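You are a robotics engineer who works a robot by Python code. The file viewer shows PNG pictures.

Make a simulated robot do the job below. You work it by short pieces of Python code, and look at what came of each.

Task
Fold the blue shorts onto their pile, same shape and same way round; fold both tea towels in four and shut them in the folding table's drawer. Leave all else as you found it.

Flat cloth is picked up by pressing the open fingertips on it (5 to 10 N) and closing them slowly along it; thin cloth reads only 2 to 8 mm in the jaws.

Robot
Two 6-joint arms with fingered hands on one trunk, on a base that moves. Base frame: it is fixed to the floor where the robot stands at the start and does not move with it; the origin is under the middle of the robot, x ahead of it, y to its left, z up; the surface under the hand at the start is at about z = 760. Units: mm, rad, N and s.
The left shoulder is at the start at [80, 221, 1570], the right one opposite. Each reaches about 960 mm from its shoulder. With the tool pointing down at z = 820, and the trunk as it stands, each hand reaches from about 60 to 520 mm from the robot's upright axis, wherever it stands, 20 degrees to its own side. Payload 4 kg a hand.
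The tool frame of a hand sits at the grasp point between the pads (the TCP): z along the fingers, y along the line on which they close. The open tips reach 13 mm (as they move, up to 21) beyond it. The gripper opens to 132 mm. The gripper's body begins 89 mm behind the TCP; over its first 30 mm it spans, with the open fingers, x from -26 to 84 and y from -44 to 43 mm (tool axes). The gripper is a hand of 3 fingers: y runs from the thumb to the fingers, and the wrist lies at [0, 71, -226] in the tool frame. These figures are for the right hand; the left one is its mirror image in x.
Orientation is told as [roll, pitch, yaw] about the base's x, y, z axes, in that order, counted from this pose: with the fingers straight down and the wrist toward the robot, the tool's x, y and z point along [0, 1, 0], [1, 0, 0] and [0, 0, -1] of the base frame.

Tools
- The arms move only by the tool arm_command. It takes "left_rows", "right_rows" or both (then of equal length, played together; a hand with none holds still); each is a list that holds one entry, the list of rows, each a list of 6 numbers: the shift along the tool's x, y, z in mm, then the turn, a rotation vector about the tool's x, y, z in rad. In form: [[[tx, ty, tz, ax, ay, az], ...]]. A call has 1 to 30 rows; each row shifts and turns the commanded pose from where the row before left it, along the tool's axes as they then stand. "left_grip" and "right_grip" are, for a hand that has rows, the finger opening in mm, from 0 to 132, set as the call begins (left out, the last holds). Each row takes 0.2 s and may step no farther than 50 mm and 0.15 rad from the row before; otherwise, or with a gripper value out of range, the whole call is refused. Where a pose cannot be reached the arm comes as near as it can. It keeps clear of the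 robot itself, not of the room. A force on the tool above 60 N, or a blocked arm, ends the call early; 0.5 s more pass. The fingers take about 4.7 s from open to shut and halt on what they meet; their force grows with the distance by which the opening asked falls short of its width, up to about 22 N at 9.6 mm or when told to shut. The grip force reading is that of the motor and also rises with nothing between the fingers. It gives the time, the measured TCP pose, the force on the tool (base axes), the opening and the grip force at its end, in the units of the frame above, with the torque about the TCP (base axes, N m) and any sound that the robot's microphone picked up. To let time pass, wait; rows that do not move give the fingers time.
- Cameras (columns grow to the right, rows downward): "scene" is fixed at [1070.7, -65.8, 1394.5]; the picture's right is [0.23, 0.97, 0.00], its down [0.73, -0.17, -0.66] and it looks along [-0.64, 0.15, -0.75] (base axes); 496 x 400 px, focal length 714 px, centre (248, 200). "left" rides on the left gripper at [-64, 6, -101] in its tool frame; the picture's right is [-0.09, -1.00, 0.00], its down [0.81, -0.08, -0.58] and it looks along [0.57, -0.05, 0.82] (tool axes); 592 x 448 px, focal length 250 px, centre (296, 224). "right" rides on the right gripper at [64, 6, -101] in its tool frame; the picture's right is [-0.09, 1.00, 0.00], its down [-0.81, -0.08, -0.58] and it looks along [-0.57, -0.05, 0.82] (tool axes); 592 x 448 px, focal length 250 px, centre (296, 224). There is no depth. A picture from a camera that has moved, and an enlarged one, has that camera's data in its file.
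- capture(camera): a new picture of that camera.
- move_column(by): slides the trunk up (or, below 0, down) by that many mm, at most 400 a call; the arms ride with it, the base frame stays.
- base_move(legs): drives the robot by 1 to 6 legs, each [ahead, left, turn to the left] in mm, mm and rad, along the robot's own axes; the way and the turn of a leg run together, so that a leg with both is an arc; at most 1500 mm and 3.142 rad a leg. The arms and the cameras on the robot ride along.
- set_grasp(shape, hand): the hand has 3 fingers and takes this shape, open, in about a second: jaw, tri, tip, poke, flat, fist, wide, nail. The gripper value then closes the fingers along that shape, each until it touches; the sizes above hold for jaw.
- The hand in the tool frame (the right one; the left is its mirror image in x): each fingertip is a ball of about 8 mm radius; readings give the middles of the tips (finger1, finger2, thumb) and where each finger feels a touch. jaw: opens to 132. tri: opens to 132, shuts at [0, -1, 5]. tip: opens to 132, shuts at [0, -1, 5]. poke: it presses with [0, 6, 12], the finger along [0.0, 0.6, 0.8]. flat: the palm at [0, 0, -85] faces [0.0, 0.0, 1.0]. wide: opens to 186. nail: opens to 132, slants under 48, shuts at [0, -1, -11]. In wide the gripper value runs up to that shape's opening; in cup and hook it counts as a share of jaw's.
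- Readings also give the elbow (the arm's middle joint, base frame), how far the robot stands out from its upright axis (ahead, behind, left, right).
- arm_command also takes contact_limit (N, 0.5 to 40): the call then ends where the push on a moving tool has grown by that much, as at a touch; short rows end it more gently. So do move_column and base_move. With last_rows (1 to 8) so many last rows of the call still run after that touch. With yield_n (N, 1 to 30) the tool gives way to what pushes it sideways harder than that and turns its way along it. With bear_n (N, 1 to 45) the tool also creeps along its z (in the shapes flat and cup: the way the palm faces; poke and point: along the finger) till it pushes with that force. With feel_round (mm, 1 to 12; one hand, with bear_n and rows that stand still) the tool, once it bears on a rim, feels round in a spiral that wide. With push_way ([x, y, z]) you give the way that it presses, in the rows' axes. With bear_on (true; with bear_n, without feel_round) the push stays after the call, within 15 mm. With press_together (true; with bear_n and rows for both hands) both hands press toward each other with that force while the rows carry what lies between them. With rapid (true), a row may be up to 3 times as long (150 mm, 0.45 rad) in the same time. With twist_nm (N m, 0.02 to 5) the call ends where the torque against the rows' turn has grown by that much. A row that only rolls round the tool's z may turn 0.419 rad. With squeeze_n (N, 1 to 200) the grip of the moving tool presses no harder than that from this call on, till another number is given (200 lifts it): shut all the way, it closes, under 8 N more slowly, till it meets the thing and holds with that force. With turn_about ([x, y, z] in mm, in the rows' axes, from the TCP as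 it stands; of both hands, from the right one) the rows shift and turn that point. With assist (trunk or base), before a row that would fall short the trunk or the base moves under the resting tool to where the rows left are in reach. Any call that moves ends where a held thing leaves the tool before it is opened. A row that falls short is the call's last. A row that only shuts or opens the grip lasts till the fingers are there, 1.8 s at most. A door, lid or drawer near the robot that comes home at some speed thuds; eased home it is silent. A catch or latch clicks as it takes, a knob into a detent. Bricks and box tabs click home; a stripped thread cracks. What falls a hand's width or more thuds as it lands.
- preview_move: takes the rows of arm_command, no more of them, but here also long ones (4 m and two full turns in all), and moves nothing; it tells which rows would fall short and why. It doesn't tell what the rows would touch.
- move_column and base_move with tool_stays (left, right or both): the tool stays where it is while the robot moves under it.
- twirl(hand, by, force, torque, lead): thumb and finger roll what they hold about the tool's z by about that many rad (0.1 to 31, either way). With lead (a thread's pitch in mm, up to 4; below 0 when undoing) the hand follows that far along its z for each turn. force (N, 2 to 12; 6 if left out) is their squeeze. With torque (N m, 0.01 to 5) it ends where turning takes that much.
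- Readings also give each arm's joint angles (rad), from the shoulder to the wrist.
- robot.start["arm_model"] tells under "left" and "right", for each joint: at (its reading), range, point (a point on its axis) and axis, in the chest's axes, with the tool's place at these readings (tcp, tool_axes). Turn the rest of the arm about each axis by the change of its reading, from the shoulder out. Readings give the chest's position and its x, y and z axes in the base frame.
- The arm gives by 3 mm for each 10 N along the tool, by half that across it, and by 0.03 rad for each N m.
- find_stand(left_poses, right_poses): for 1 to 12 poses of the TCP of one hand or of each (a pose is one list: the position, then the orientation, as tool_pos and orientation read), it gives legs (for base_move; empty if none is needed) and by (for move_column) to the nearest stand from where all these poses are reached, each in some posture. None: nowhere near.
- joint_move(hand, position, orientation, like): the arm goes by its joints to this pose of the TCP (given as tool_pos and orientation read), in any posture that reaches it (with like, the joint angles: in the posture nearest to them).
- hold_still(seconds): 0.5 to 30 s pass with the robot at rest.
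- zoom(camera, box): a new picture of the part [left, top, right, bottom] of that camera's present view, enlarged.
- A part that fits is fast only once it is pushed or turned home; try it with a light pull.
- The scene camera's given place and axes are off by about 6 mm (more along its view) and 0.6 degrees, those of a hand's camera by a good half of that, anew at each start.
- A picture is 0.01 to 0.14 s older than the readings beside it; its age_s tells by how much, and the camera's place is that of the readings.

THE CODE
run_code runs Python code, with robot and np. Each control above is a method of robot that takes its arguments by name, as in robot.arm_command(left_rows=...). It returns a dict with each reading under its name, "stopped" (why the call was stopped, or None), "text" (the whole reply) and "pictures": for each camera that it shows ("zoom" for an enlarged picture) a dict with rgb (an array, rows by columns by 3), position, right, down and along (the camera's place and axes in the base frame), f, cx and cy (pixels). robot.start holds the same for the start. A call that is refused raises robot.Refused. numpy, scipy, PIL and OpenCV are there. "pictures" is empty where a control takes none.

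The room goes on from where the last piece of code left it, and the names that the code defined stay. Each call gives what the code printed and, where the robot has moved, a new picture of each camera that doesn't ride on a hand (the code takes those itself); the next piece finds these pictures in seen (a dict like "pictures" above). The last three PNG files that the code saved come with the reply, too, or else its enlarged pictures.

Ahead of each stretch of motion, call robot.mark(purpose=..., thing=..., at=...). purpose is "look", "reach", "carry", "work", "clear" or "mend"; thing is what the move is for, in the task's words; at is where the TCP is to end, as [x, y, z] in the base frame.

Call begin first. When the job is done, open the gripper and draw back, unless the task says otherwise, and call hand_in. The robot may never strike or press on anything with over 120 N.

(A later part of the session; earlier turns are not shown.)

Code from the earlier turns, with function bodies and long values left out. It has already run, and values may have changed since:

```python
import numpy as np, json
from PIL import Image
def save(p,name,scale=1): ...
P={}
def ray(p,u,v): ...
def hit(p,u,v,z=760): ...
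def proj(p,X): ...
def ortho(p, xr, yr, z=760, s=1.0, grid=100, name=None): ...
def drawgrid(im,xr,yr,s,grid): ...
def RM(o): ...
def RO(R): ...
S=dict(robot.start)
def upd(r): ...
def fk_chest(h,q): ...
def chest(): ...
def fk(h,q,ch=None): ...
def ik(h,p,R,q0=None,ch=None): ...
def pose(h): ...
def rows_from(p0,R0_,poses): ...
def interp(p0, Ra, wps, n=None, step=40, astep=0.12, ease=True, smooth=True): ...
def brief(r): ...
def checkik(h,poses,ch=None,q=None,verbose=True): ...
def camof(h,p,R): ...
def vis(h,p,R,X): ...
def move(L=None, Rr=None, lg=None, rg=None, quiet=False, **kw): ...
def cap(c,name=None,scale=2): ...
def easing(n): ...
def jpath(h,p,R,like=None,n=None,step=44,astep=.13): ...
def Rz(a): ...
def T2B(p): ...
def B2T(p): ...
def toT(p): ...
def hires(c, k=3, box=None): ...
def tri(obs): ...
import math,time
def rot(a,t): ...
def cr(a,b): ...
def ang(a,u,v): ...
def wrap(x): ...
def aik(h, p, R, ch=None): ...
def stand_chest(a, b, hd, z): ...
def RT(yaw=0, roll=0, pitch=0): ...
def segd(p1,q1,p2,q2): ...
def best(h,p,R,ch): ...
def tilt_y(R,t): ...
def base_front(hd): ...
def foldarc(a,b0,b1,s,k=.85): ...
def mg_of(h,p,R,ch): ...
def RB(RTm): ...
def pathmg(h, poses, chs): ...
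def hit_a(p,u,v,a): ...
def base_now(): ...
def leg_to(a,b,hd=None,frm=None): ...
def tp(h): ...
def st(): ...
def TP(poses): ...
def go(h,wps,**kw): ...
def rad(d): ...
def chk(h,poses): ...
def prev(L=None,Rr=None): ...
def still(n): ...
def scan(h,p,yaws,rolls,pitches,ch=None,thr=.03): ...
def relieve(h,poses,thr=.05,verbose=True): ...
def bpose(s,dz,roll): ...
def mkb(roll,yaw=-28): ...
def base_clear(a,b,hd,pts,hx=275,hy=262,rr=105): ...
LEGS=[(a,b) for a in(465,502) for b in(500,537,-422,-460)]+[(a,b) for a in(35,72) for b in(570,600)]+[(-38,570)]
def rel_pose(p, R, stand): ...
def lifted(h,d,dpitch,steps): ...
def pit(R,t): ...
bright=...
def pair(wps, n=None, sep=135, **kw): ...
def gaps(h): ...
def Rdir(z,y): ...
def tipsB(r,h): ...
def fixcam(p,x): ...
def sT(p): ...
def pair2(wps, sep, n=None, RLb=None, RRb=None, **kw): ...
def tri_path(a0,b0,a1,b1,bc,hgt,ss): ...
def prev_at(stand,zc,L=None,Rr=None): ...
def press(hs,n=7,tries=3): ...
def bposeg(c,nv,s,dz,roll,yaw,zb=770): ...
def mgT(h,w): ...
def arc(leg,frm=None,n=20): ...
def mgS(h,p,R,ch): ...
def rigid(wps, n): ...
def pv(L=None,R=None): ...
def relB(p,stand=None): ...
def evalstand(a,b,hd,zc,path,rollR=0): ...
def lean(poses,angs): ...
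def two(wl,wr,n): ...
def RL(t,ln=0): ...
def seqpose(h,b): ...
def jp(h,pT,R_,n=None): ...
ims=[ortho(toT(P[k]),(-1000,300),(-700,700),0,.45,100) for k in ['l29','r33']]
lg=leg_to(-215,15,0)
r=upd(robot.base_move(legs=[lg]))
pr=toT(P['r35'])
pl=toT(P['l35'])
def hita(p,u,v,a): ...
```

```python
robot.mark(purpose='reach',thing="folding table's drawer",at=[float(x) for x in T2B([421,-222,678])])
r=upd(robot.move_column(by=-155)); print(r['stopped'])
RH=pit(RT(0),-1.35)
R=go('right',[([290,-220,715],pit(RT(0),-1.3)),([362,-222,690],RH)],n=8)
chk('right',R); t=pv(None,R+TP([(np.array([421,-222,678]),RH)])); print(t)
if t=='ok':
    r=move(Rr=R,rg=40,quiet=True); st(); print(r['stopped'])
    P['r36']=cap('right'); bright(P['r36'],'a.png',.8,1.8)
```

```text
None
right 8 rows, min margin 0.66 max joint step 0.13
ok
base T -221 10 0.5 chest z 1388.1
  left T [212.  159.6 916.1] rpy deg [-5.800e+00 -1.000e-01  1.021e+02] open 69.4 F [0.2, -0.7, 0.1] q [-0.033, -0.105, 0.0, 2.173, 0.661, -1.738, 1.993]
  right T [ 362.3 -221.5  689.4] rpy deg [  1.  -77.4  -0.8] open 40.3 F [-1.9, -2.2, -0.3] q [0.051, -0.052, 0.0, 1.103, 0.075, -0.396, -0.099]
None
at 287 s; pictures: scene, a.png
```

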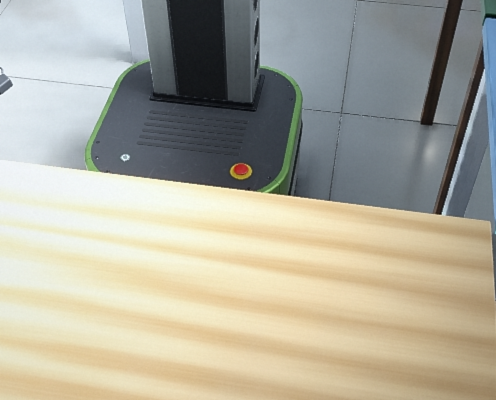

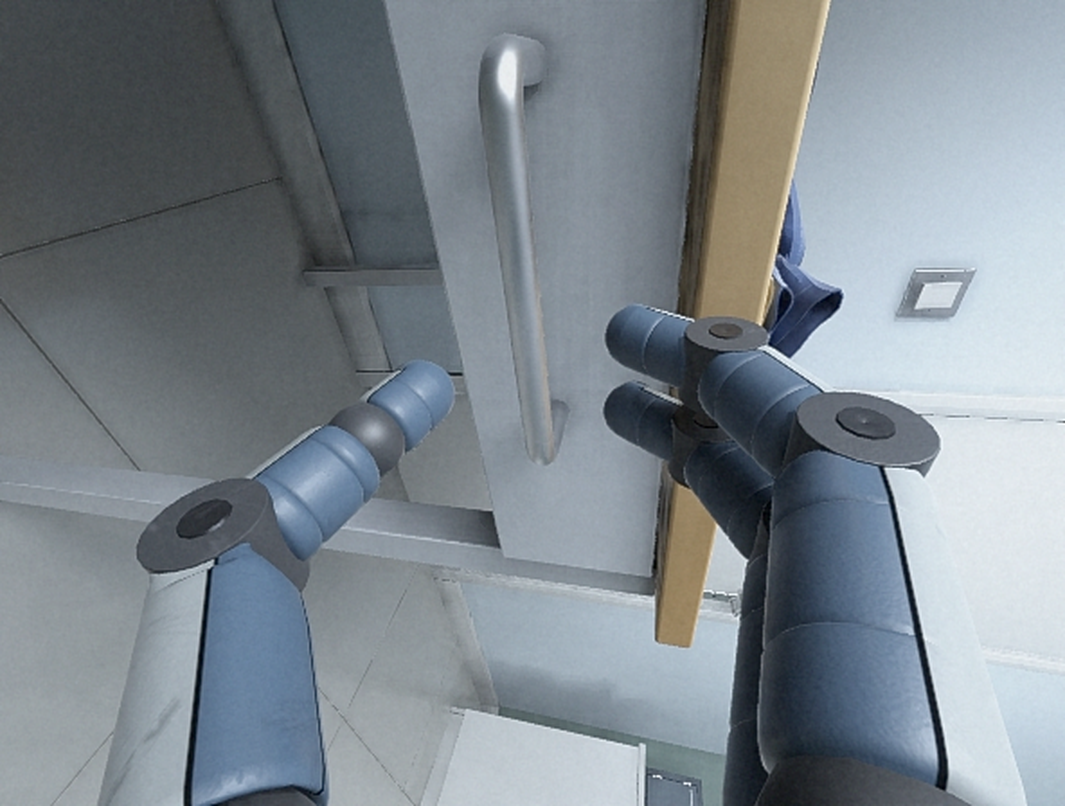

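```python
p2=toT(P['r36'])
for nm,(u1,v1,u2,v2) in dict(bendL=(393,153,503,68),bendR=(450,349,541,450),postR=(477,340,557,412),corner=(690,290,842,293)).items():
    print(nm,tri([(pr,u1/.7,v1/.7),(p2,u2/1.8,v2/1.8)]))
for u,v in[(503,556),(655,574),(385,0)]: print(hita(p2,u/1.8,v/1.8,450).round())
print(hita(p2,521/1.8,260/1.8,410))
```

```text
bendL (array([ 412.76977362, -152.66823077,  677.85203451]), [0.5, 0.5])
bendR (array([ 412.4746915 , -290.63990748,  676.67570812]), [0.7, 0.7])
postR (array([ 444.78512825, -294.30461146,  677.61706098]), [0.3, 0.3])
corner (array([ 553.06317151, -276.39273558,  832.19115658]), [0.6, 0.6])
[ 450. -429.  629.]
[ 450. -426.  733.]
[ 450. -130.  629.]
[ 410.         -205.09611516  677.66519945]
at 287 s; pictures: none, as the robot has not moved
```

```python
R=go('right',[([420,-222,676],RH)],n=4)
r=move(Rr=R,quiet=True); print(r['stopped'],S['right_contact_force'])
r=upd(robot.arm_command(right_rows=still(1),right_grip=0)); st(); print(S['right_fingertips'],S['right_grip_force'] if 'right_grip_force' in S else '')
p,R_=tp('right')
R=go('right',[(p+[-190,0,0],R_)],n=14); chk('right',R); t=pv(None,R); print(t)
robot.mark(purpose='work',thing="folding table's drawer",at=[float(x) for x in R[-1][0]])
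r=move(Rr=R,quiet=True,yield_n=8); st(); print(r['stopped']); print(r['text'][-600:])
P['r37']=cap('right'); bright(P['r37'],'a.png',.8,1.5); P['l37']=cap('left'); bright(P['l37'],'b.png',.8,1.5)
```

```text
None [-2.3, -1.5, 0.1]
base T -221 10 0.6 chest z 1387.9
  left T [213.1 159.4 915.7] rpy deg [ -5.8  -0.2 102.1] open 69.4 F [-0.2, -0.4, 0.3] q [-0.033, -0.105, 0.0, 2.175, 0.661, -1.738, 1.993]
  right T [ 421.6 -222.   674. ] rpy deg [ -1.1 -77.3   1.3] open 0.0 F [2.0, -3.6, -0.4] q [0.042, 0.162, 0.0, 0.785, 0.059, -0.295, -0.087]
[[12.3, 1.8, 1.6], [-12.0, 1.0, 3.0], [-0.5, -4.6, 1.9]] 
right 14 rows, min margin 0.64 max joint step 0.06
ok
base T -221 10 0.5 chest z 1388.0
  left T [212.8 158.7 915.8] rpy deg [ -5.8  -0.2 102.1] open 69.4 F [0.0, 0.1, 0.5] q [-0.033, -0.105, 0.0, 2.175, 0.661, -1.738, 1.993]
  right T [ 235.8 -222.4  674.4] rpy deg [ -0.8 -77.5   0.9] open 0.0 F [5.7, -13.3, -2.6] q [0.075, -0.339, 0.0, 1.293, 0.127, -0.3, -0.178]
None
ight_opening: 0.0
right_gripper_force: 22.1
right_shape: jaw
right_fingertips: [[12.3, 1.8, 1.6], [-12.0, 1.0, 3.0], [0.4, -4.8, 1.8]]
right_touch: [-, -, [-0.3, -2.6, -3.0]]
right_joint angles: [0.075, -0.339, 0.0, 1.293, 0.127, -0.3, -0.178]
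right_elbow: [-292.0, -95.0, 1022.0]
right joints allow a turn about the tool's z of: [0.0, 0.0]
trunk travel left (down, up): [-640.0, 200.0]
robot x, y, heading: [-198.3, 98.8, -0.41]
stands out: [510.0, 290.0, 290.0, 300.0]
chest position: [-196.2, 95.4, 1388.0]
chest axes: [[0.9181, -0.3964, -0.0026], [0.3964, 0.9181, 0.0011], [0.0019, -0.0021, 1.0]]
at 294 s; pictures: scene, a.png, b.png
```

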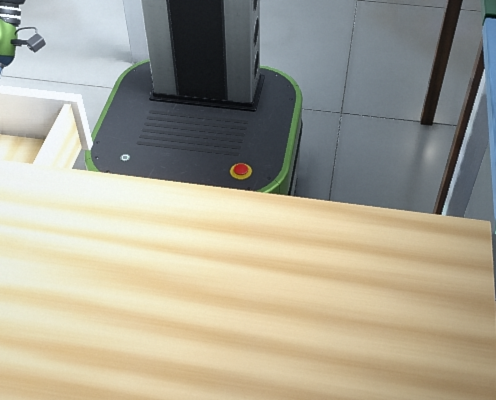

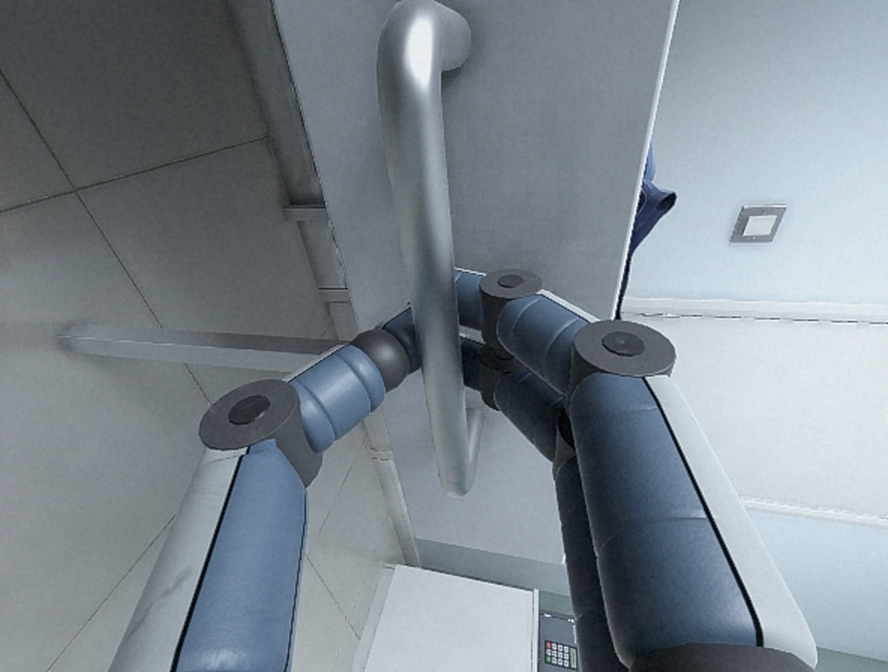

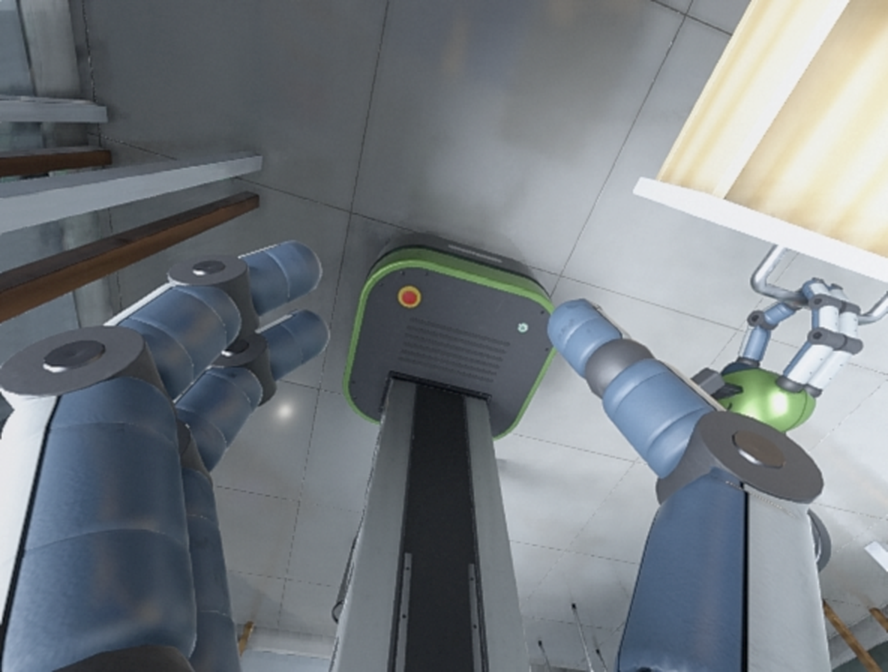

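```python
p,R_=tp('right')
R=go('right',[(p+[-135,-4,0],R_)],n=12,ease=False); chk('right',R); t=pv(None,R); print(t)
robot.mark(purpose='work',thing="folding table's drawer",at=[float(x) for x in R[-1][0]])
r=move(Rr=R,quiet=True,yield_n=6,contact_limit=9); st(); print(r['stopped']); print([l for l in r['text'].split('\n') if 'sound' in l.lower() or 'hear' in l.lower()])
P['l38']=cap('left'); bright(P['l38'],'b.png',.8,1.5)
```

```text
right 12 rows, min margin 0.55 max joint step 0.21
right hand would fall short: row 10, 11, 12 (row 10: the arm would meet the robot's body; short by 6.0 mm and 0.0 rad; the last pose is in reach with 
base T -222 10 0.5 chest z 1388.1
  left T [211.5 159.3 916.2] rpy deg [-5.90e+00 -1.00e-01  1.02e+02] open 69.4 F [0.5, -0.1, 0.1] q [-0.033, -0.103, 0.0, 2.171, 0.661, -1.738, 1.991]
  right T [ 188.8 -224.1  673.8] rpy deg [ -0.6 -77.6   1.2] open 0.0 F [-1.2, -1.1, -5.1] q [0.131, -0.433, 0.0, 1.342, 0.298, -0.267, -0.394]
stopped in row 5 (right hand): the force on the tool changed by as much as was asked; the commanded pose now lies on the row's line, as far along as the tool got
[]
at 296 s; pictures: scene, b.png
```

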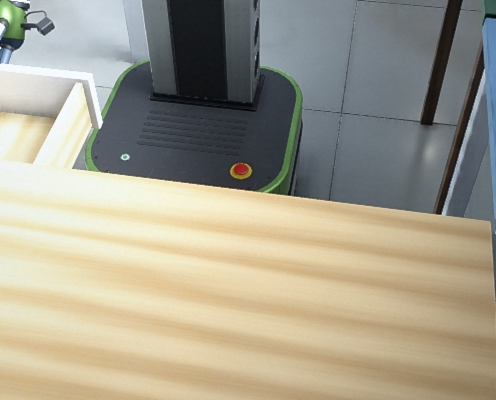

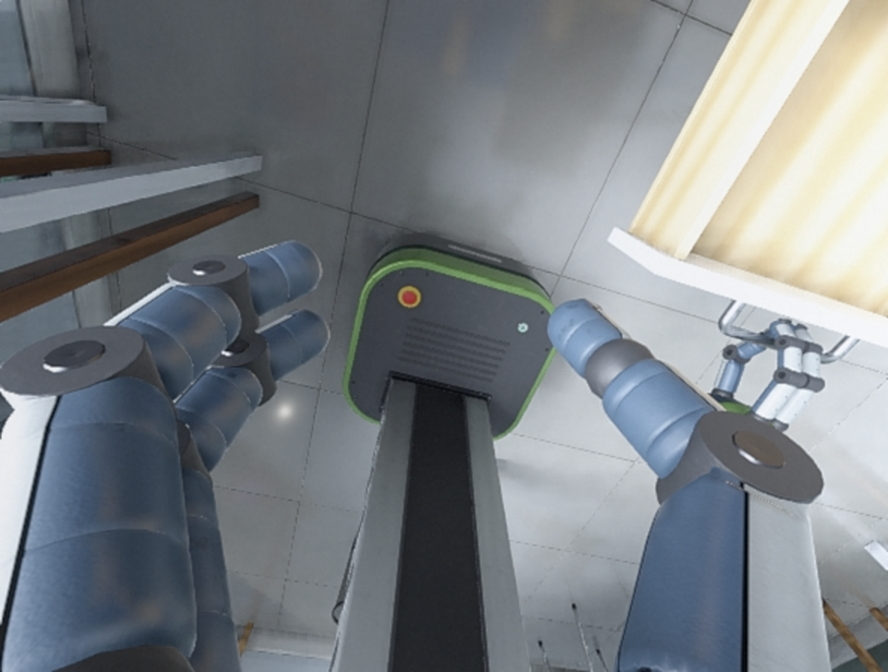

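```python
p,R_=tp('right')
R=go('right',[(p+[-52,-2,0],R_)],n=5,ease=False); chk('right',R); t=pv(None,R); print(t)
robot.mark(purpose='work',thing="folding table's drawer",at=[float(x) for x in R[-1][0]])
r=move(Rr=R,quiet=True,yield_n=6,contact_limit=22); st(); print(r['stopped']); print(B2T(S['right_contact_force']))
P['l38']=cap('left'); bright(P['l38'],'b.png',.8,1.5)
```

```text
right 5 rows, min margin 0.62 max joint step 0.11
right hand would fall short: row 5 (row 5: the arm would meet the robot's body; short by 5.0 mm and 0.0 rad; the last pose is in reach with the trunk 
base T -221 10 0.5 chest z 1388.0
  left T [212.5 160.2 915.6] rpy deg [-5.800e+00 -1.000e-01  1.021e+02] open 69.4 F [-0.2, -0.6, 0.8] q [-0.033, -0.105, 0.0, 2.173, 0.661, -1.738, 1.993]
  right T [ 146.6 -225.5  673.6] rpy deg [ -1.2 -77.6   1.9] open 0.0 F [11.2, -1.4, -0.4] q [0.225, -0.52, 0.0, 1.379, 0.572, -0.251, -0.742]
None
[10.80114043  3.27648676 -0.4       ]
at 299 s; pictures: scene, b.png
```

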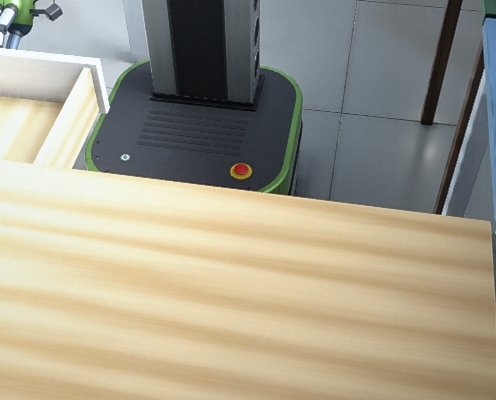

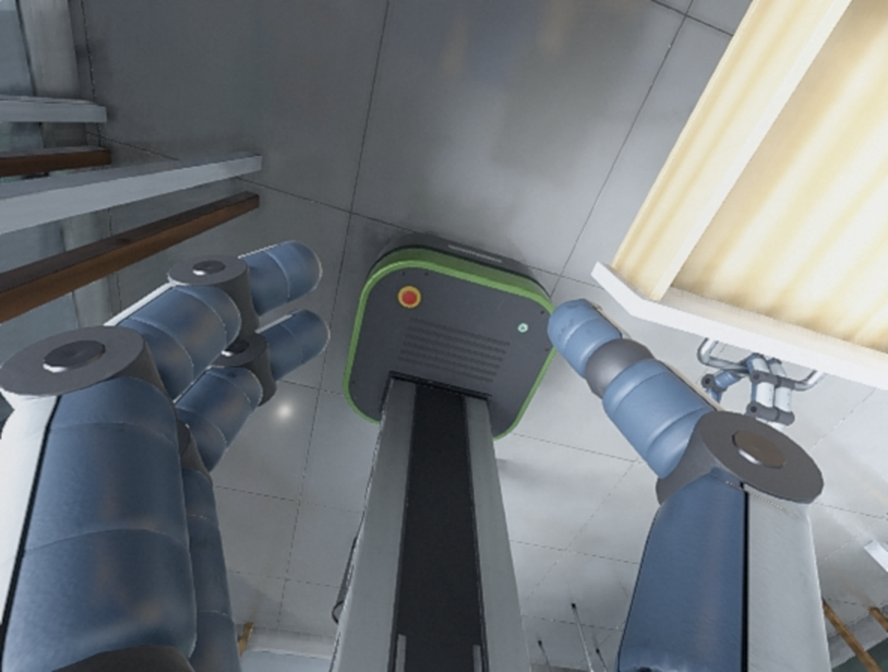

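```python
robot.mark(purpose='work',thing="folding table's drawer",at=[float(x) for x in T2B([47,-228,674])])
r=upd(robot.base_move(legs=[[-100,-1.5,0]],contact_limit=15)); print(r['stopped']); st(); print(B2T(S['right_contact_force']))
P['l38']=cap('left'); bright(P['l38'],'b.png',.8,1.5)
```

```text
stopped in leg 1: the force on the tool changed by as much as was asked; the commanded pose now lies on the row's line, as far along as the tool got
base T -313 6 0.6 chest z 1388.1
  left T [118.5 157.6 915.8] rpy deg [-5.800e+00 -1.000e-01  1.022e+02] open 69.4 F [0.3, 0.0, -0.1] q [-0.033, -0.103, 0.0, 2.171, 0.661, -1.738, 1.993]
  right T [  61.9 -228.1  672.9] rpy deg [ -1.8 -77.8   2.8] open 0.0 F [2.7, -1.8, 0.4] q [0.211, -0.499, 0.0, 1.365, 0.539, -0.25, -0.702]
[ 3.19869869 -0.54619289  0.4       ]
at 302 s; pictures: scene, b.png
```

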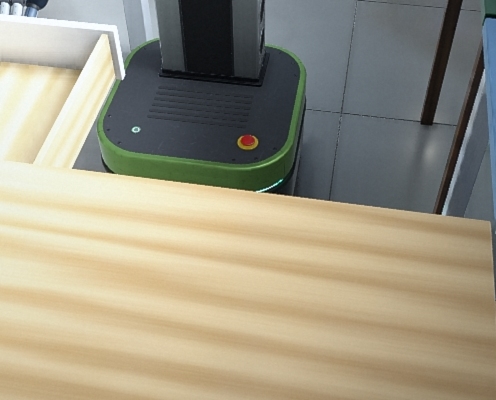

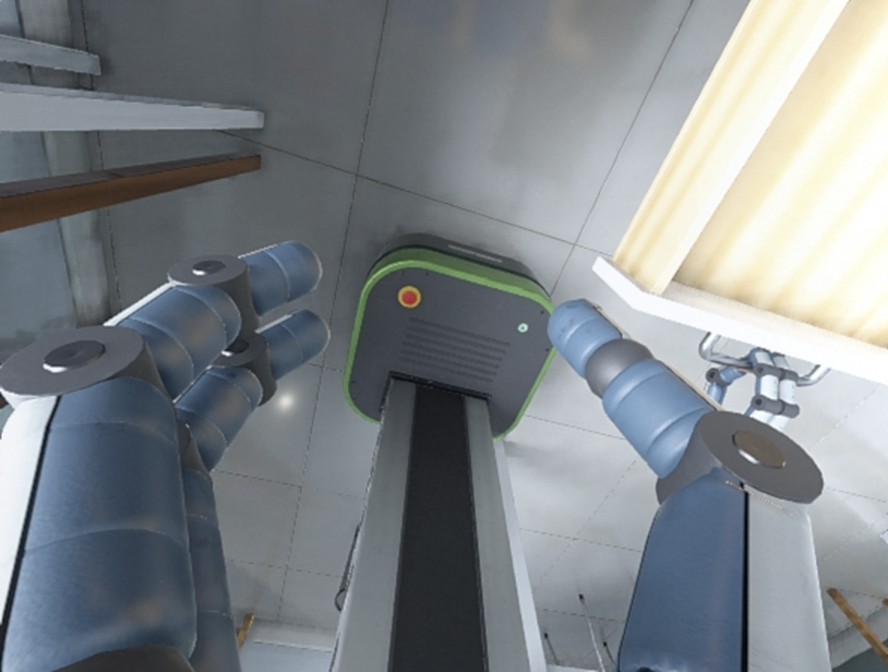

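```python
ps=sT(seen['scene']) if 'scene' in seen else sT(cap('scene'))
for u,v,z in[(118,27,733),(112,33,733),(100,34,722),(80,70,640),(125,78,629),(35,160,640)]: print(u,v,hit(ps,u,v,z).round())
pl=toT(P['l38'])
for u,v,z in[(600,258,733),(645,293,733),(660,292,725),(672,280,725),(690,285,640)]: print(u,v,hit(pl,u/1.5,v/1.5,z).round())
stand=(385,160,0); ch=stand_chest(*stand,1388)
for yaw in(-45,-60,-30):
    print(yaw,[(t,mgS('right',[922,-156,776],RT(rad(yaw),0,t),ch),mgS('right',[880,-140,900],RT(rad(yaw),0,t),ch)) for t in(0,-.1,-.2,-.3,-.5)])
for hd in(0,-10,-20):
  for a in(385,420):
    ch=stand_chest(a,160,rad(hd),1388); print(hd,a,round(base_clear(a,160,rad(hd),LEGS)),mgS('right',[922,-156,776],RT(rad(-45)),ch))
```

```text
118 27 [ 96. -10. 733.]
112 33 [114. -14. 733.]
100 34 [105. -39. 722.]
80 70 [101. -90. 640.]
125 78 [ 96. -13. 629.]
35 160 [319. -85. 640.]
600 258 [118.  26. 733.]
645 293 [103. -25. 733.]
660 292 [105. -42. 725.]
672 280 [118. -46. 725.]
690 285 [ 105. -131.  640.]
-45 [(0, -0.1, -0.48), (-0.1, -0.06, -0.43), (-0.2, -0.01, -0.36), (-0.3, 0.05, -0.3), (-0.5, 0.2, -0.13)]
-60 [(0, -0.02, -0.36), (-0.1, 0.02, -0.31), (-0.2, 0.07, -0.25), (-0.3, 0.13, -0.19), (-0.5, 0.27, -0.04)]
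-30 [(0, -0.15, -0.56), (-0.1, -0.12, -0.51), (-0.2, -0.06, -0.44), (-0.3, 0.0, -0.37), (-0.5, 0.16, -0.2)]
0 385 78 -0.1
0 420 78 -0.16
-10 385 87 -0.01
-10 420 81 -0.09
-20 385 85 0.17
-20 420 73 0.01
at 302 s; pictures: none, as the robot has not moved
```

```python
for a in(385,420):
  for zc in(1388,1450,1500,1540):
    ch=stand_chest(a,165,0,zc)
    print(a,zc,[(yaw,mgS('right',[928,-165,776],RT(rad(yaw)),ch),mgS('right',[915,-160,880],RT(rad(yaw),0,-.3),ch)) for yaw in(-45,-70,-90,-110,-135)])
ims=[ortho(toT(P[k]),(850,1150),(-330,110),z,2.0,50) for k,z in [('r1h',765)]]+[ortho(toT(P['r29']),(850,1150),(-330,110),765,2.0,50)]
Image.fromarray(np.vstack(ims)).save('o1.png')
```

```text
385 1388 [(-45, -0.09, -0.23), (-70, 0.05, -0.05), (-90, 0.21, 0.14), (-110, 0.4, 0.35), (-135, 0.66, 0.65)]
385 1450 [(-45, 0.14, -0.07), (-70, 0.24, 0.09), (-90, 0.38, 0.26), (-110, 0.56, 0.47), (-135, 0.82, 0.77)]
385 1500 [(-45, -9.0, 0.06), (-70, 0.21, 0.21), (-90, 0.5, 0.37), (-110, 0.68, 0.57), (-135, 0.84, 0.87)]
385 1540 [(-45, -9.0, 0.18), (-70, -9.0, 0.31), (-90, -9.0, 0.46), (-110, 0.28, 0.66), (-135, 0.58, 0.94)]
420 1388 [(-45, -0.15, -0.27), (-70, -0.0, -0.09), (-90, 0.17, 0.1), (-110, 0.36, 0.32), (-135, 0.63, 0.58)]
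420 1450 [(-45, 0.05, -0.11), (-70, 0.17, 0.05), (-90, 0.32, 0.23), (-110, 0.51, 0.44), (-135, 0.78, 0.74)]
420 1500 [(-45, 0.28, 0.03), (-70, 0.35, 0.17), (-90, 0.47, 0.33), (-110, 0.64, 0.54), (-135, 0.9, 0.83)]
420 1540 [(-45, -9.0, 0.14), (-70, -9.0, 0.27), (-90, 0.39, 0.42), (-110, 0.59, 0.62), (-135, 0.76, 0.91)]
at 302 s; pictures: o1.png
```

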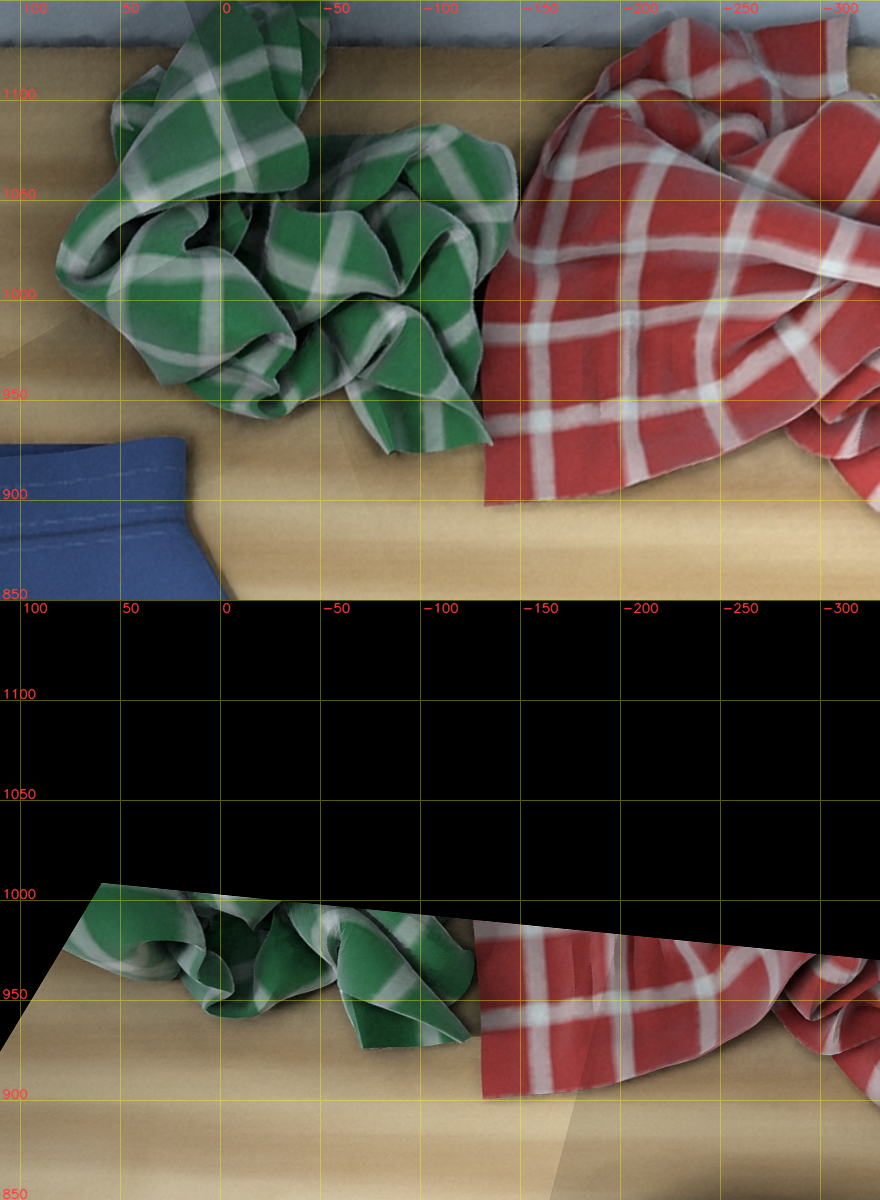

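```python
standP=(400,165,0)
pe,Re=rel_pose([890,-140,860],RT(rad(-110),0,-.3),standP); print(pe)
p,R_=tp('right')
o=[(p,R_)]*5+interp(p,R_,[(p+[-26,18,6],R_),(p+[-24,24,90],pit(RT(0),-1.1))],n=6)
R1=TP(o); print(pv(None,R1)); chk('right',R1)
o2=interp(o[-1][0],o[-1][1],[(np.array([95,-250,835]),RT(rad(-50),0,-.7)),(pe,Re)],n=17)
R=TP(o+o2); print(pv(None,R)); chk('right',R)
```

```text
[ 180.61967266 -294.1497916   860.        ]
ok
right 11 rows, min margin 0.47 max joint step 0.5
right hand would fall short: row 16, 17, 18, 19 (row 16: the arm would meet the robot's body; short by 14.0 mm and 0.14 rad; another posture of the ar
right 28 rows, min margin 0.27 max joint step 0.5
at 302 s; pictures: scene
```

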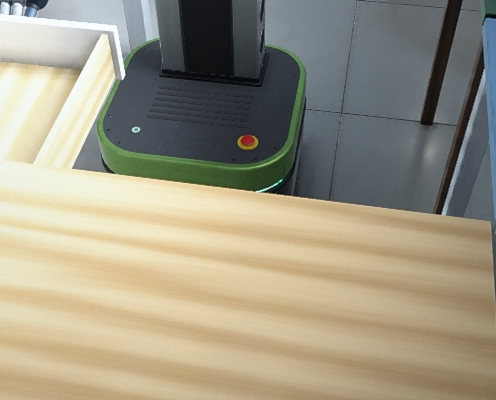

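```python
def elb(h,poses): return [tuple(relB(B2T(aik(h,*x)[0][2])).round()[:2].astype(int)) for x in poses]
o=[(p,R_)]*5+interp(p,R_,[(p+[-26,14,6],R_),(p+[-20,18,95],pit(RT(0),-1.15)),(np.array([120,-205,830]),RT(rad(-25),0,-.8)),(np.array([170,-240,855]),RT(rad(-70),0,-.45)),(pe,Re)],n=23)
R=TP(o); t=pv(None,R); print(t); chk('right',R); print(elb('right',R))
```

```text
ok
right 28 rows, min margin 0.19 max joint step 0.38
[(np.int64(-65), np.int64(-191)), (np.int64(-65), np.int64(-191)), (np.int64(-65), np.int64(-191)), (np.int64(-65), np.int64(-191)), (np.int64(-65), np.int64(-191)), (np.int64(-83), np.int64(-201)), (np.int64(-102), np.int64(-214)), (np.int64(-127), np.int64(-221)), (np.int64(-134), np.int64(-224)), (np.int64(-126), np.int64(-219)), (np.int64(-105), np.int64(-214)), (np.int64(-78), np.int64(-211)), (np.int64(-48), np.int64(-210)), (np.int64(-24), np.int64(-209)), (np.int64(-8), np.int64(-210)), (np.int64(9), np.int64(-211)), (np.int64(24), np.int64(-211)), (np.int64(39), np.int64(-213)), (np.int64(53), np.int64(-215)), (np.int64(65), np.int64(-217)), (np.int64(76), np.int64(-220)), (np.int64(80), np.int64(-221)), (np.int64(82), np.int64(-222)), (np.int64(85), np.int64(-223)), (np.int64(88), np.int64(-225)), (np.int64(90), np.int64(-226)), (np.int64(92), np.int64(-227)), (np.int64(93), np.int64(-228))]
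at 302 s; pictures: scene
```

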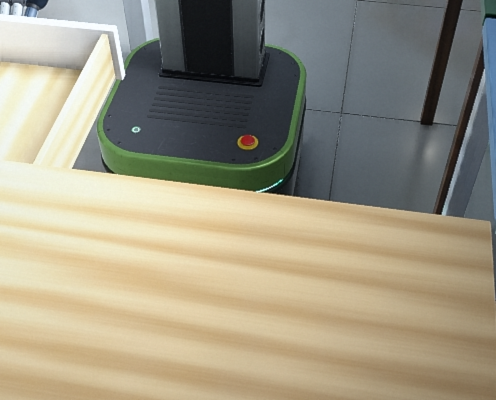

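```python
o=[(p,R_)]*5+interp(p,R_,[(p+[-31,14,5],R_),(p+[-26,18,95],pit(RT(0),-1.15)),(np.array([120,-205,830]),RT(rad(-25),0,-.8)),(np.array([170,-240,855]),RT(rad(-70),0,-.45)),(pe,Re)],n=23)
R=TP(o); t=pv(None,R); print(t)
assert t=='ok'
robot.mark(purpose='clear',thing="folding table's drawer",at=[float(x) for x in R[-1][0]])
r=move(Rr=R,rg=46,quiet=True,); print(r['stopped']); st()
P['r39']=hires('right',2); bright(P['r39'],'a.png',.9,.9)
ortho(toT(P['r39']),(0,470),(-480,30),640,1.6,50,'o1.png')
```

```text
ok
None
base T -313 6 0.6 chest z 1388.1
  left T [118.4 157.6 916. ] rpy deg [ -5.8  -0.2 102.2] open 69.4 F [0.3, 0.2, -0.3] q [-0.033, -0.105, 0.0, 2.173, 0.661, -1.738, 1.993]
  right T [ 179.4 -294.4  861.1] rpy deg [  16.1    6.1 -108.6] open 45.7 F [-1.0, -0.5, -0.5] q [0.449, -0.061, 0.0, 1.913, 0.831, -1.627, 1.518]
at 309 s; pictures: scene, a.png, o1.png
```

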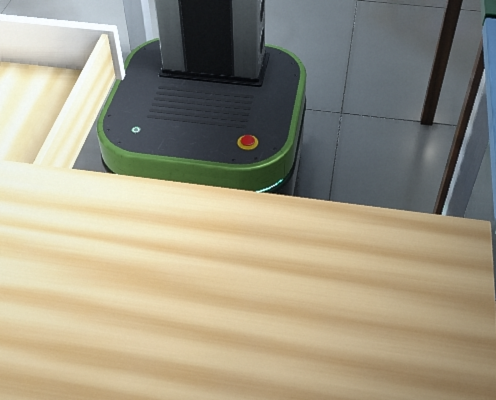

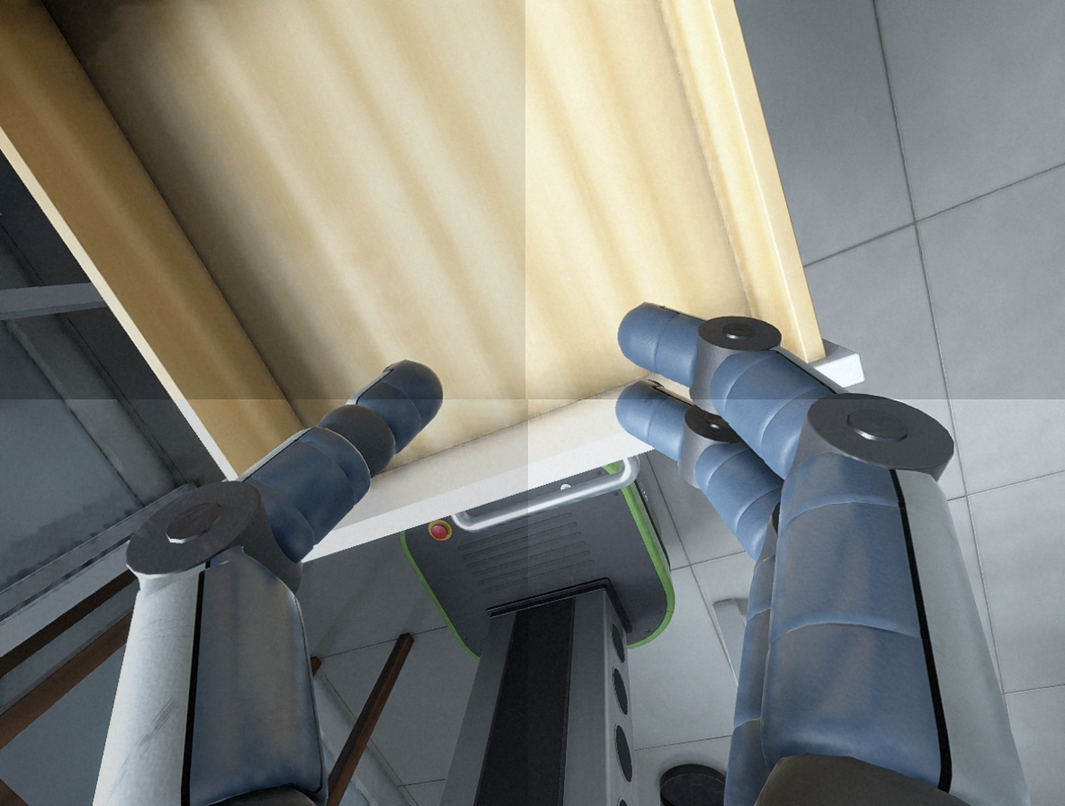

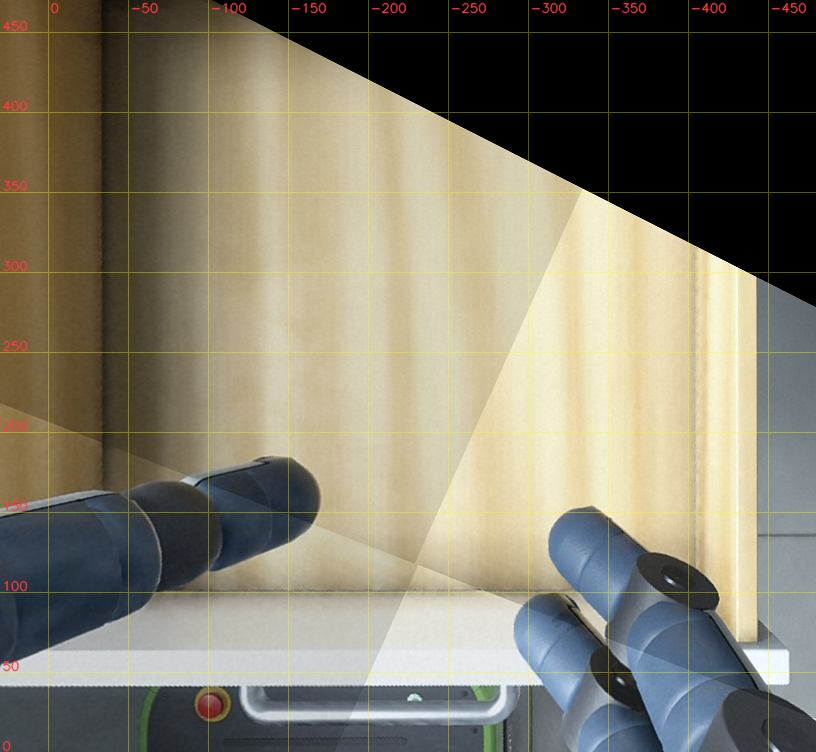

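```python
robot.mark(purpose='reach',thing='red tea towel',at=[float(x) for x in T2B([890,-140,950])])
r=upd(robot.move_column(by=90)); print(r['stopped'])
l1=leg_to(100,163,0); l2=leg_to(400,165,0,frm=(100,163,0)); print(l1,l2,base_clear(400,165,0,LEGS))
r=upd(robot.base_move(legs=[l1,l2])); print(r['stopped']); st()
P['r40']=hires('right',3); bright(P['r40'],'a.png',.9,.6)
ortho(toT(P['r40']),(800,1100),(-400,50),763,2,50,'o1.png')
```

```text
None
[413.43043641461213, 155.21200618931343, -0.010879020478639145] [300.0, 2.0, 0.0] 73.0
None
base T 403 170 0.3 chest z 1478.4
  left T [ 836.6  320.5 1006.9] rpy deg [-5.900e+00 -1.000e-01  1.017e+02] open 69.4 F [0.7, -0.1, 0.6] q [-0.033, -0.106, 0.0, 2.175, 0.661, -1.738, 1.991]
  right T [ 893.5 -132.2  951.9] rpy deg [  16.2    6.1 -109. ] open 45.7 F [-0.8, -0.6, -0.4] q [0.449, -0.065, 0.0, 1.916, 0.829, -1.627, 1.515]
at 316 s; pictures: scene, a.png, o1.png
```

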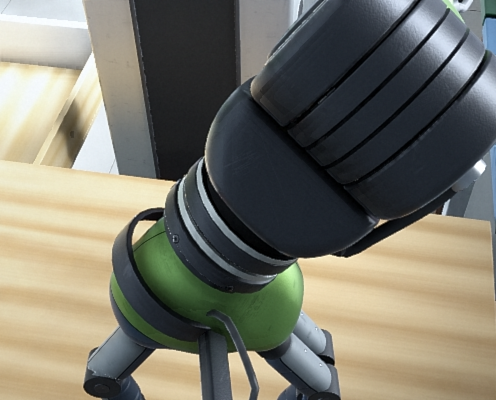

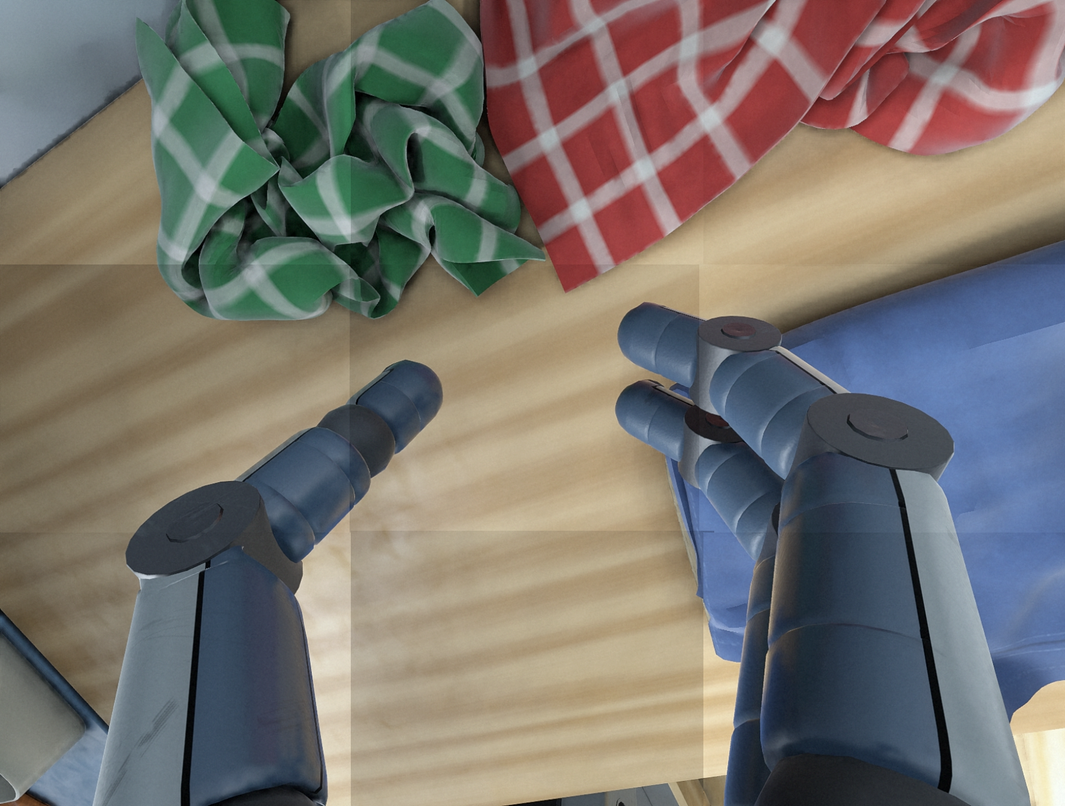

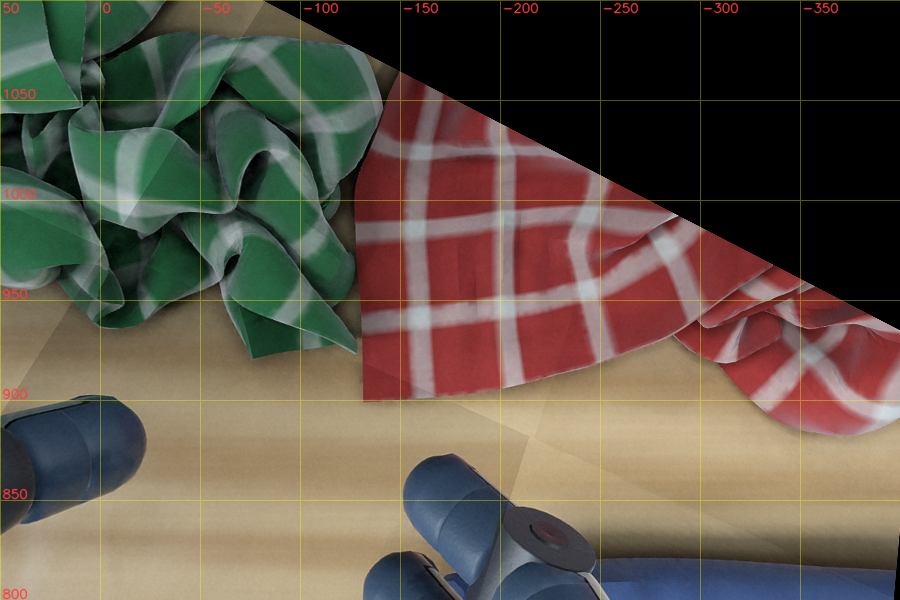

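```python
Q=RT(rad(-110))
R=go('right',[([930,-166,840],RT(rad(-110),0,-.08)),([934,-170,780],Q)],n=8); chk('right',R); t=pv(None,R); print(t); assert t=='ok'
robot.mark(purpose='reach',thing='red tea towel',at=[float(x) for x in T2B([934,-170,774])])
r=move(Rr=R,rg=40,quiet=True); F0={'right':S['right_contact_force'][2]}; print(r['stopped'],F0)
press(['right'],7); st()
P['r41']=cap('right'); bright(P['r41'],'a.png',.9,1.5)
```

```text
right 8 rows, min margin 0.39 max joint step 0.14
ok
None {'right': -0.1}
base T 403 170 0.3 chest z 1478.4
  left T [ 839.4  320.8 1005.8] rpy deg [-5.900e+00 -1.000e-01  1.017e+02] open 69.4 F [0.1, -0.2, 0.3] q [-0.033, -0.105, 0.0, 2.171, 0.661, -1.737, 1.991]
  right T [ 936.2 -170.1  775.2] rpy deg [ 1.000e-01 -1.000e-01 -1.099e+02] open 39.3 F [-2.6, 0.5, 8.3] q [0.421, 0.297, 0.0, 0.998, 0.707, -1.403, 1.339]
at 319 s; pictures: scene, a.png
```

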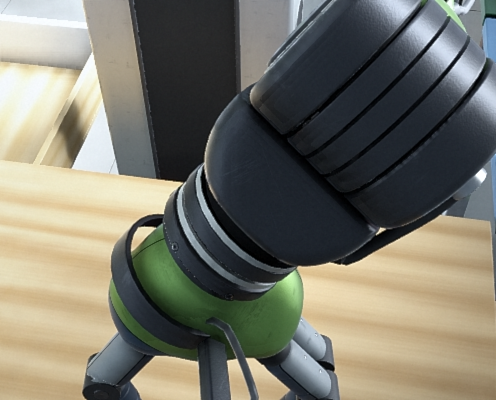

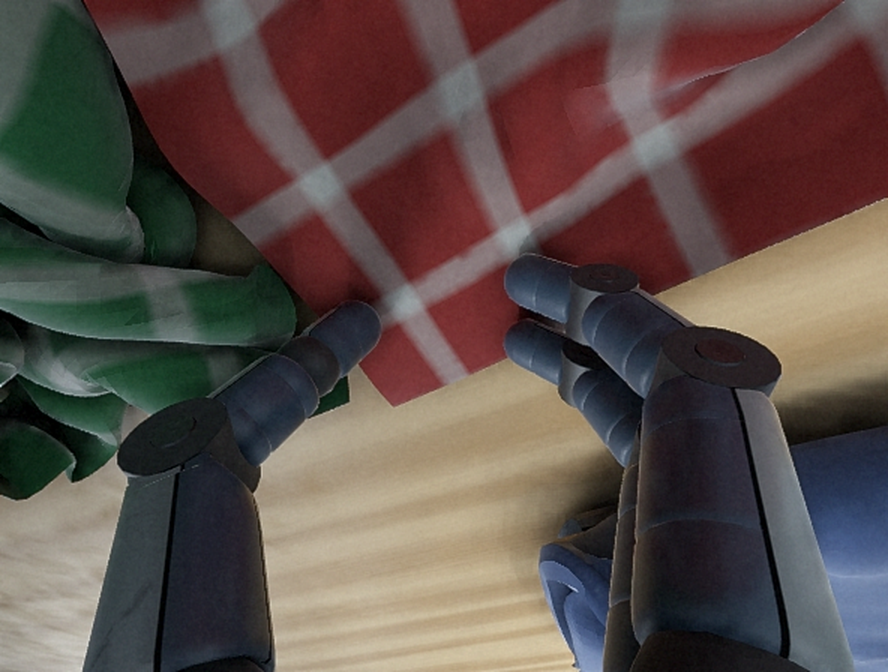

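```python
robot.mark(purpose='reach',thing='red tea towel',at=[float(x) for x in T2B([934,-170,774])])
r=upd(robot.arm_command(right_rows=still(8),right_grip=0,bear_n=7)); print(r['stopped'],S['right_opening'],gaps('right'),S['right_touch'])
P['r42']=cap('right'); bright(P['r42'],'a.png',.8,1.5)
def HS(h,yaw,el=0,rl=0):
    # handshake pose, camera on top; yaw: heading of the fingers, el: elevation, rl: roll about the fingers
    z=np.array([math.cos(yaw)*math.cos(el),math.sin(yaw)*math.cos(el),math.sin(el)]); up=np.array([0,0,1.]); up=up-z*(up@z); up/=np.linalg.norm(up)
    x=up if h=='right' else -up; R_=np.stack([x,np.cross(z,x),z],1); return rot(z,rl)@R_
for pos in[(980,-130,1100),(990,-110,1250),(990,-90,1340),(990,-60,1400),(960,-20,1400)]:
    print(pos,[(y,e,mgT('right',(pos,HS('right',rad(y),rad(e))))) for y in(0,25) for e in(-40,-20,0,15)])
```

```text
None 0.5 [0.4, 0.8] [None, None, [-0.5, -2.7, -1.8]]
(980, -130, 1100) [(0, -40, 0.41), (0, -20, 0.53), (0, 0, 0.71), (0, 15, 0.77), (25, -40, 0.02), (25, -20, 0.16), (25, 0, 0.23), (25, 15, 0.22)]
(990, -110, 1250) [(0, -40, 0.19), (0, -20, 0.25), (0, 0, 0.34), (0, 15, 0.48), (25, -40, -0.07), (25, -20, 0.14), (25, 0, 0.3), (25, 15, 0.36)]
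(990, -90, 1340) [(0, -40, 0.06), (0, -20, 0.13), (0, 0, 0.17), (0, 15, 0.28), (25, -40, -0.08), (25, -20, 0.15), (25, 0, 0.36), (25, 15, 0.46)]
(990, -60, 1400) [(0, -40, -0.02), (0, -20, 0.09), (0, 0, 0.08), (0, 15, 0.16), (25, -40, -0.08), (25, -20, 0.17), (25, 0, 0.33), (25, 15, 0.4)]
(960, -20, 1400) [(0, -40, -0.06), (0, -20, -0.03), (0, 0, -0.03), (0, 15, 0.05), (25, -40, -0.07), (25, -20, 0.19), (25, 0, 0.19), (25, 15, 0.26)]
at 323 s; pictures: scene, a.png
```

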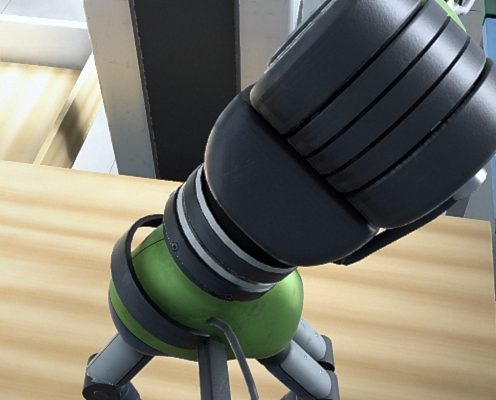

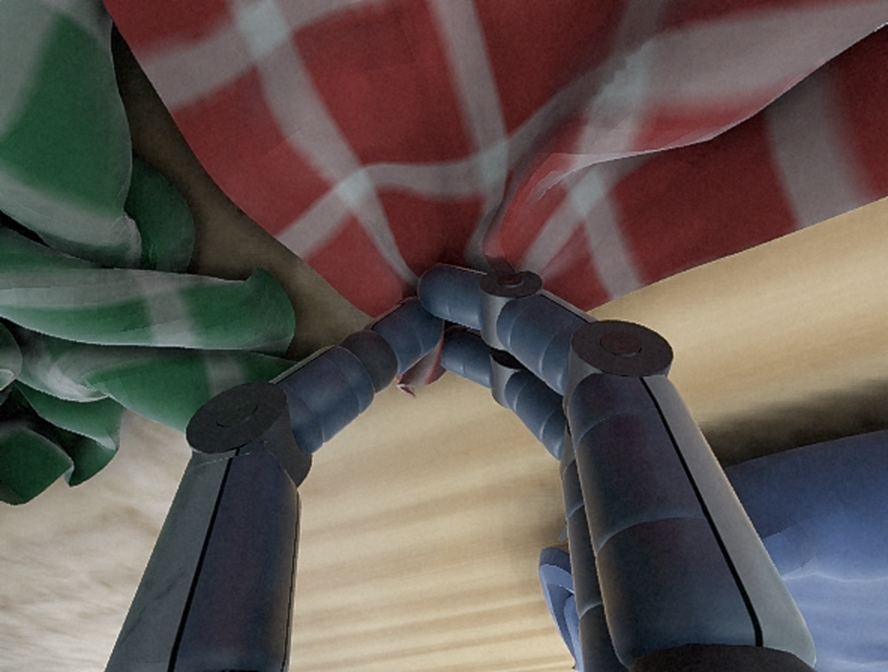

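```python
p,R_=tp('right')
R=go('right',[(p+[2,2,40],R_),(p+[10,10,130],RT(rad(-105),0,-.3))],n=7); chk('right',R); t=pv(None,R); print(t); assert t=='ok'
robot.mark(purpose='carry',thing='red tea towel',at=[float(x) for x in R[-1][0]])
r=move(Rr=R,quiet=True); print(r['stopped'],S['right_opening'],gaps('right'),S['right_touch']); st()
P['r43']=cap('right'); bright(P['r43'],'a.png',.8,1.5)
```

```text
right 7 rows, min margin 0.43 max joint step 0.13
ok
None 0.3 [-0.2, 0.0] [None, None, [-0.5, -2.7, -1.8]]
base T 403 170 0.3 chest z 1478.4
  left T [ 839.8  320.5 1005.9] rpy deg [ -5.8  -0.2 101.7] open 69.4 F [0.2, -0.4, 0.0] q [-0.033, -0.105, 0.0, 2.173, 0.661, -1.738, 1.991]
  right T [ 945.7 -160.1  901.9] rpy deg [  16.3    4.5 -104.7] open 0.3 F [-0.4, -1.2, -0.2] q [0.454, 0.091, 0.0, 1.606, 0.813, -1.578, 1.339]
at 325 s; pictures: scene, a.png
```

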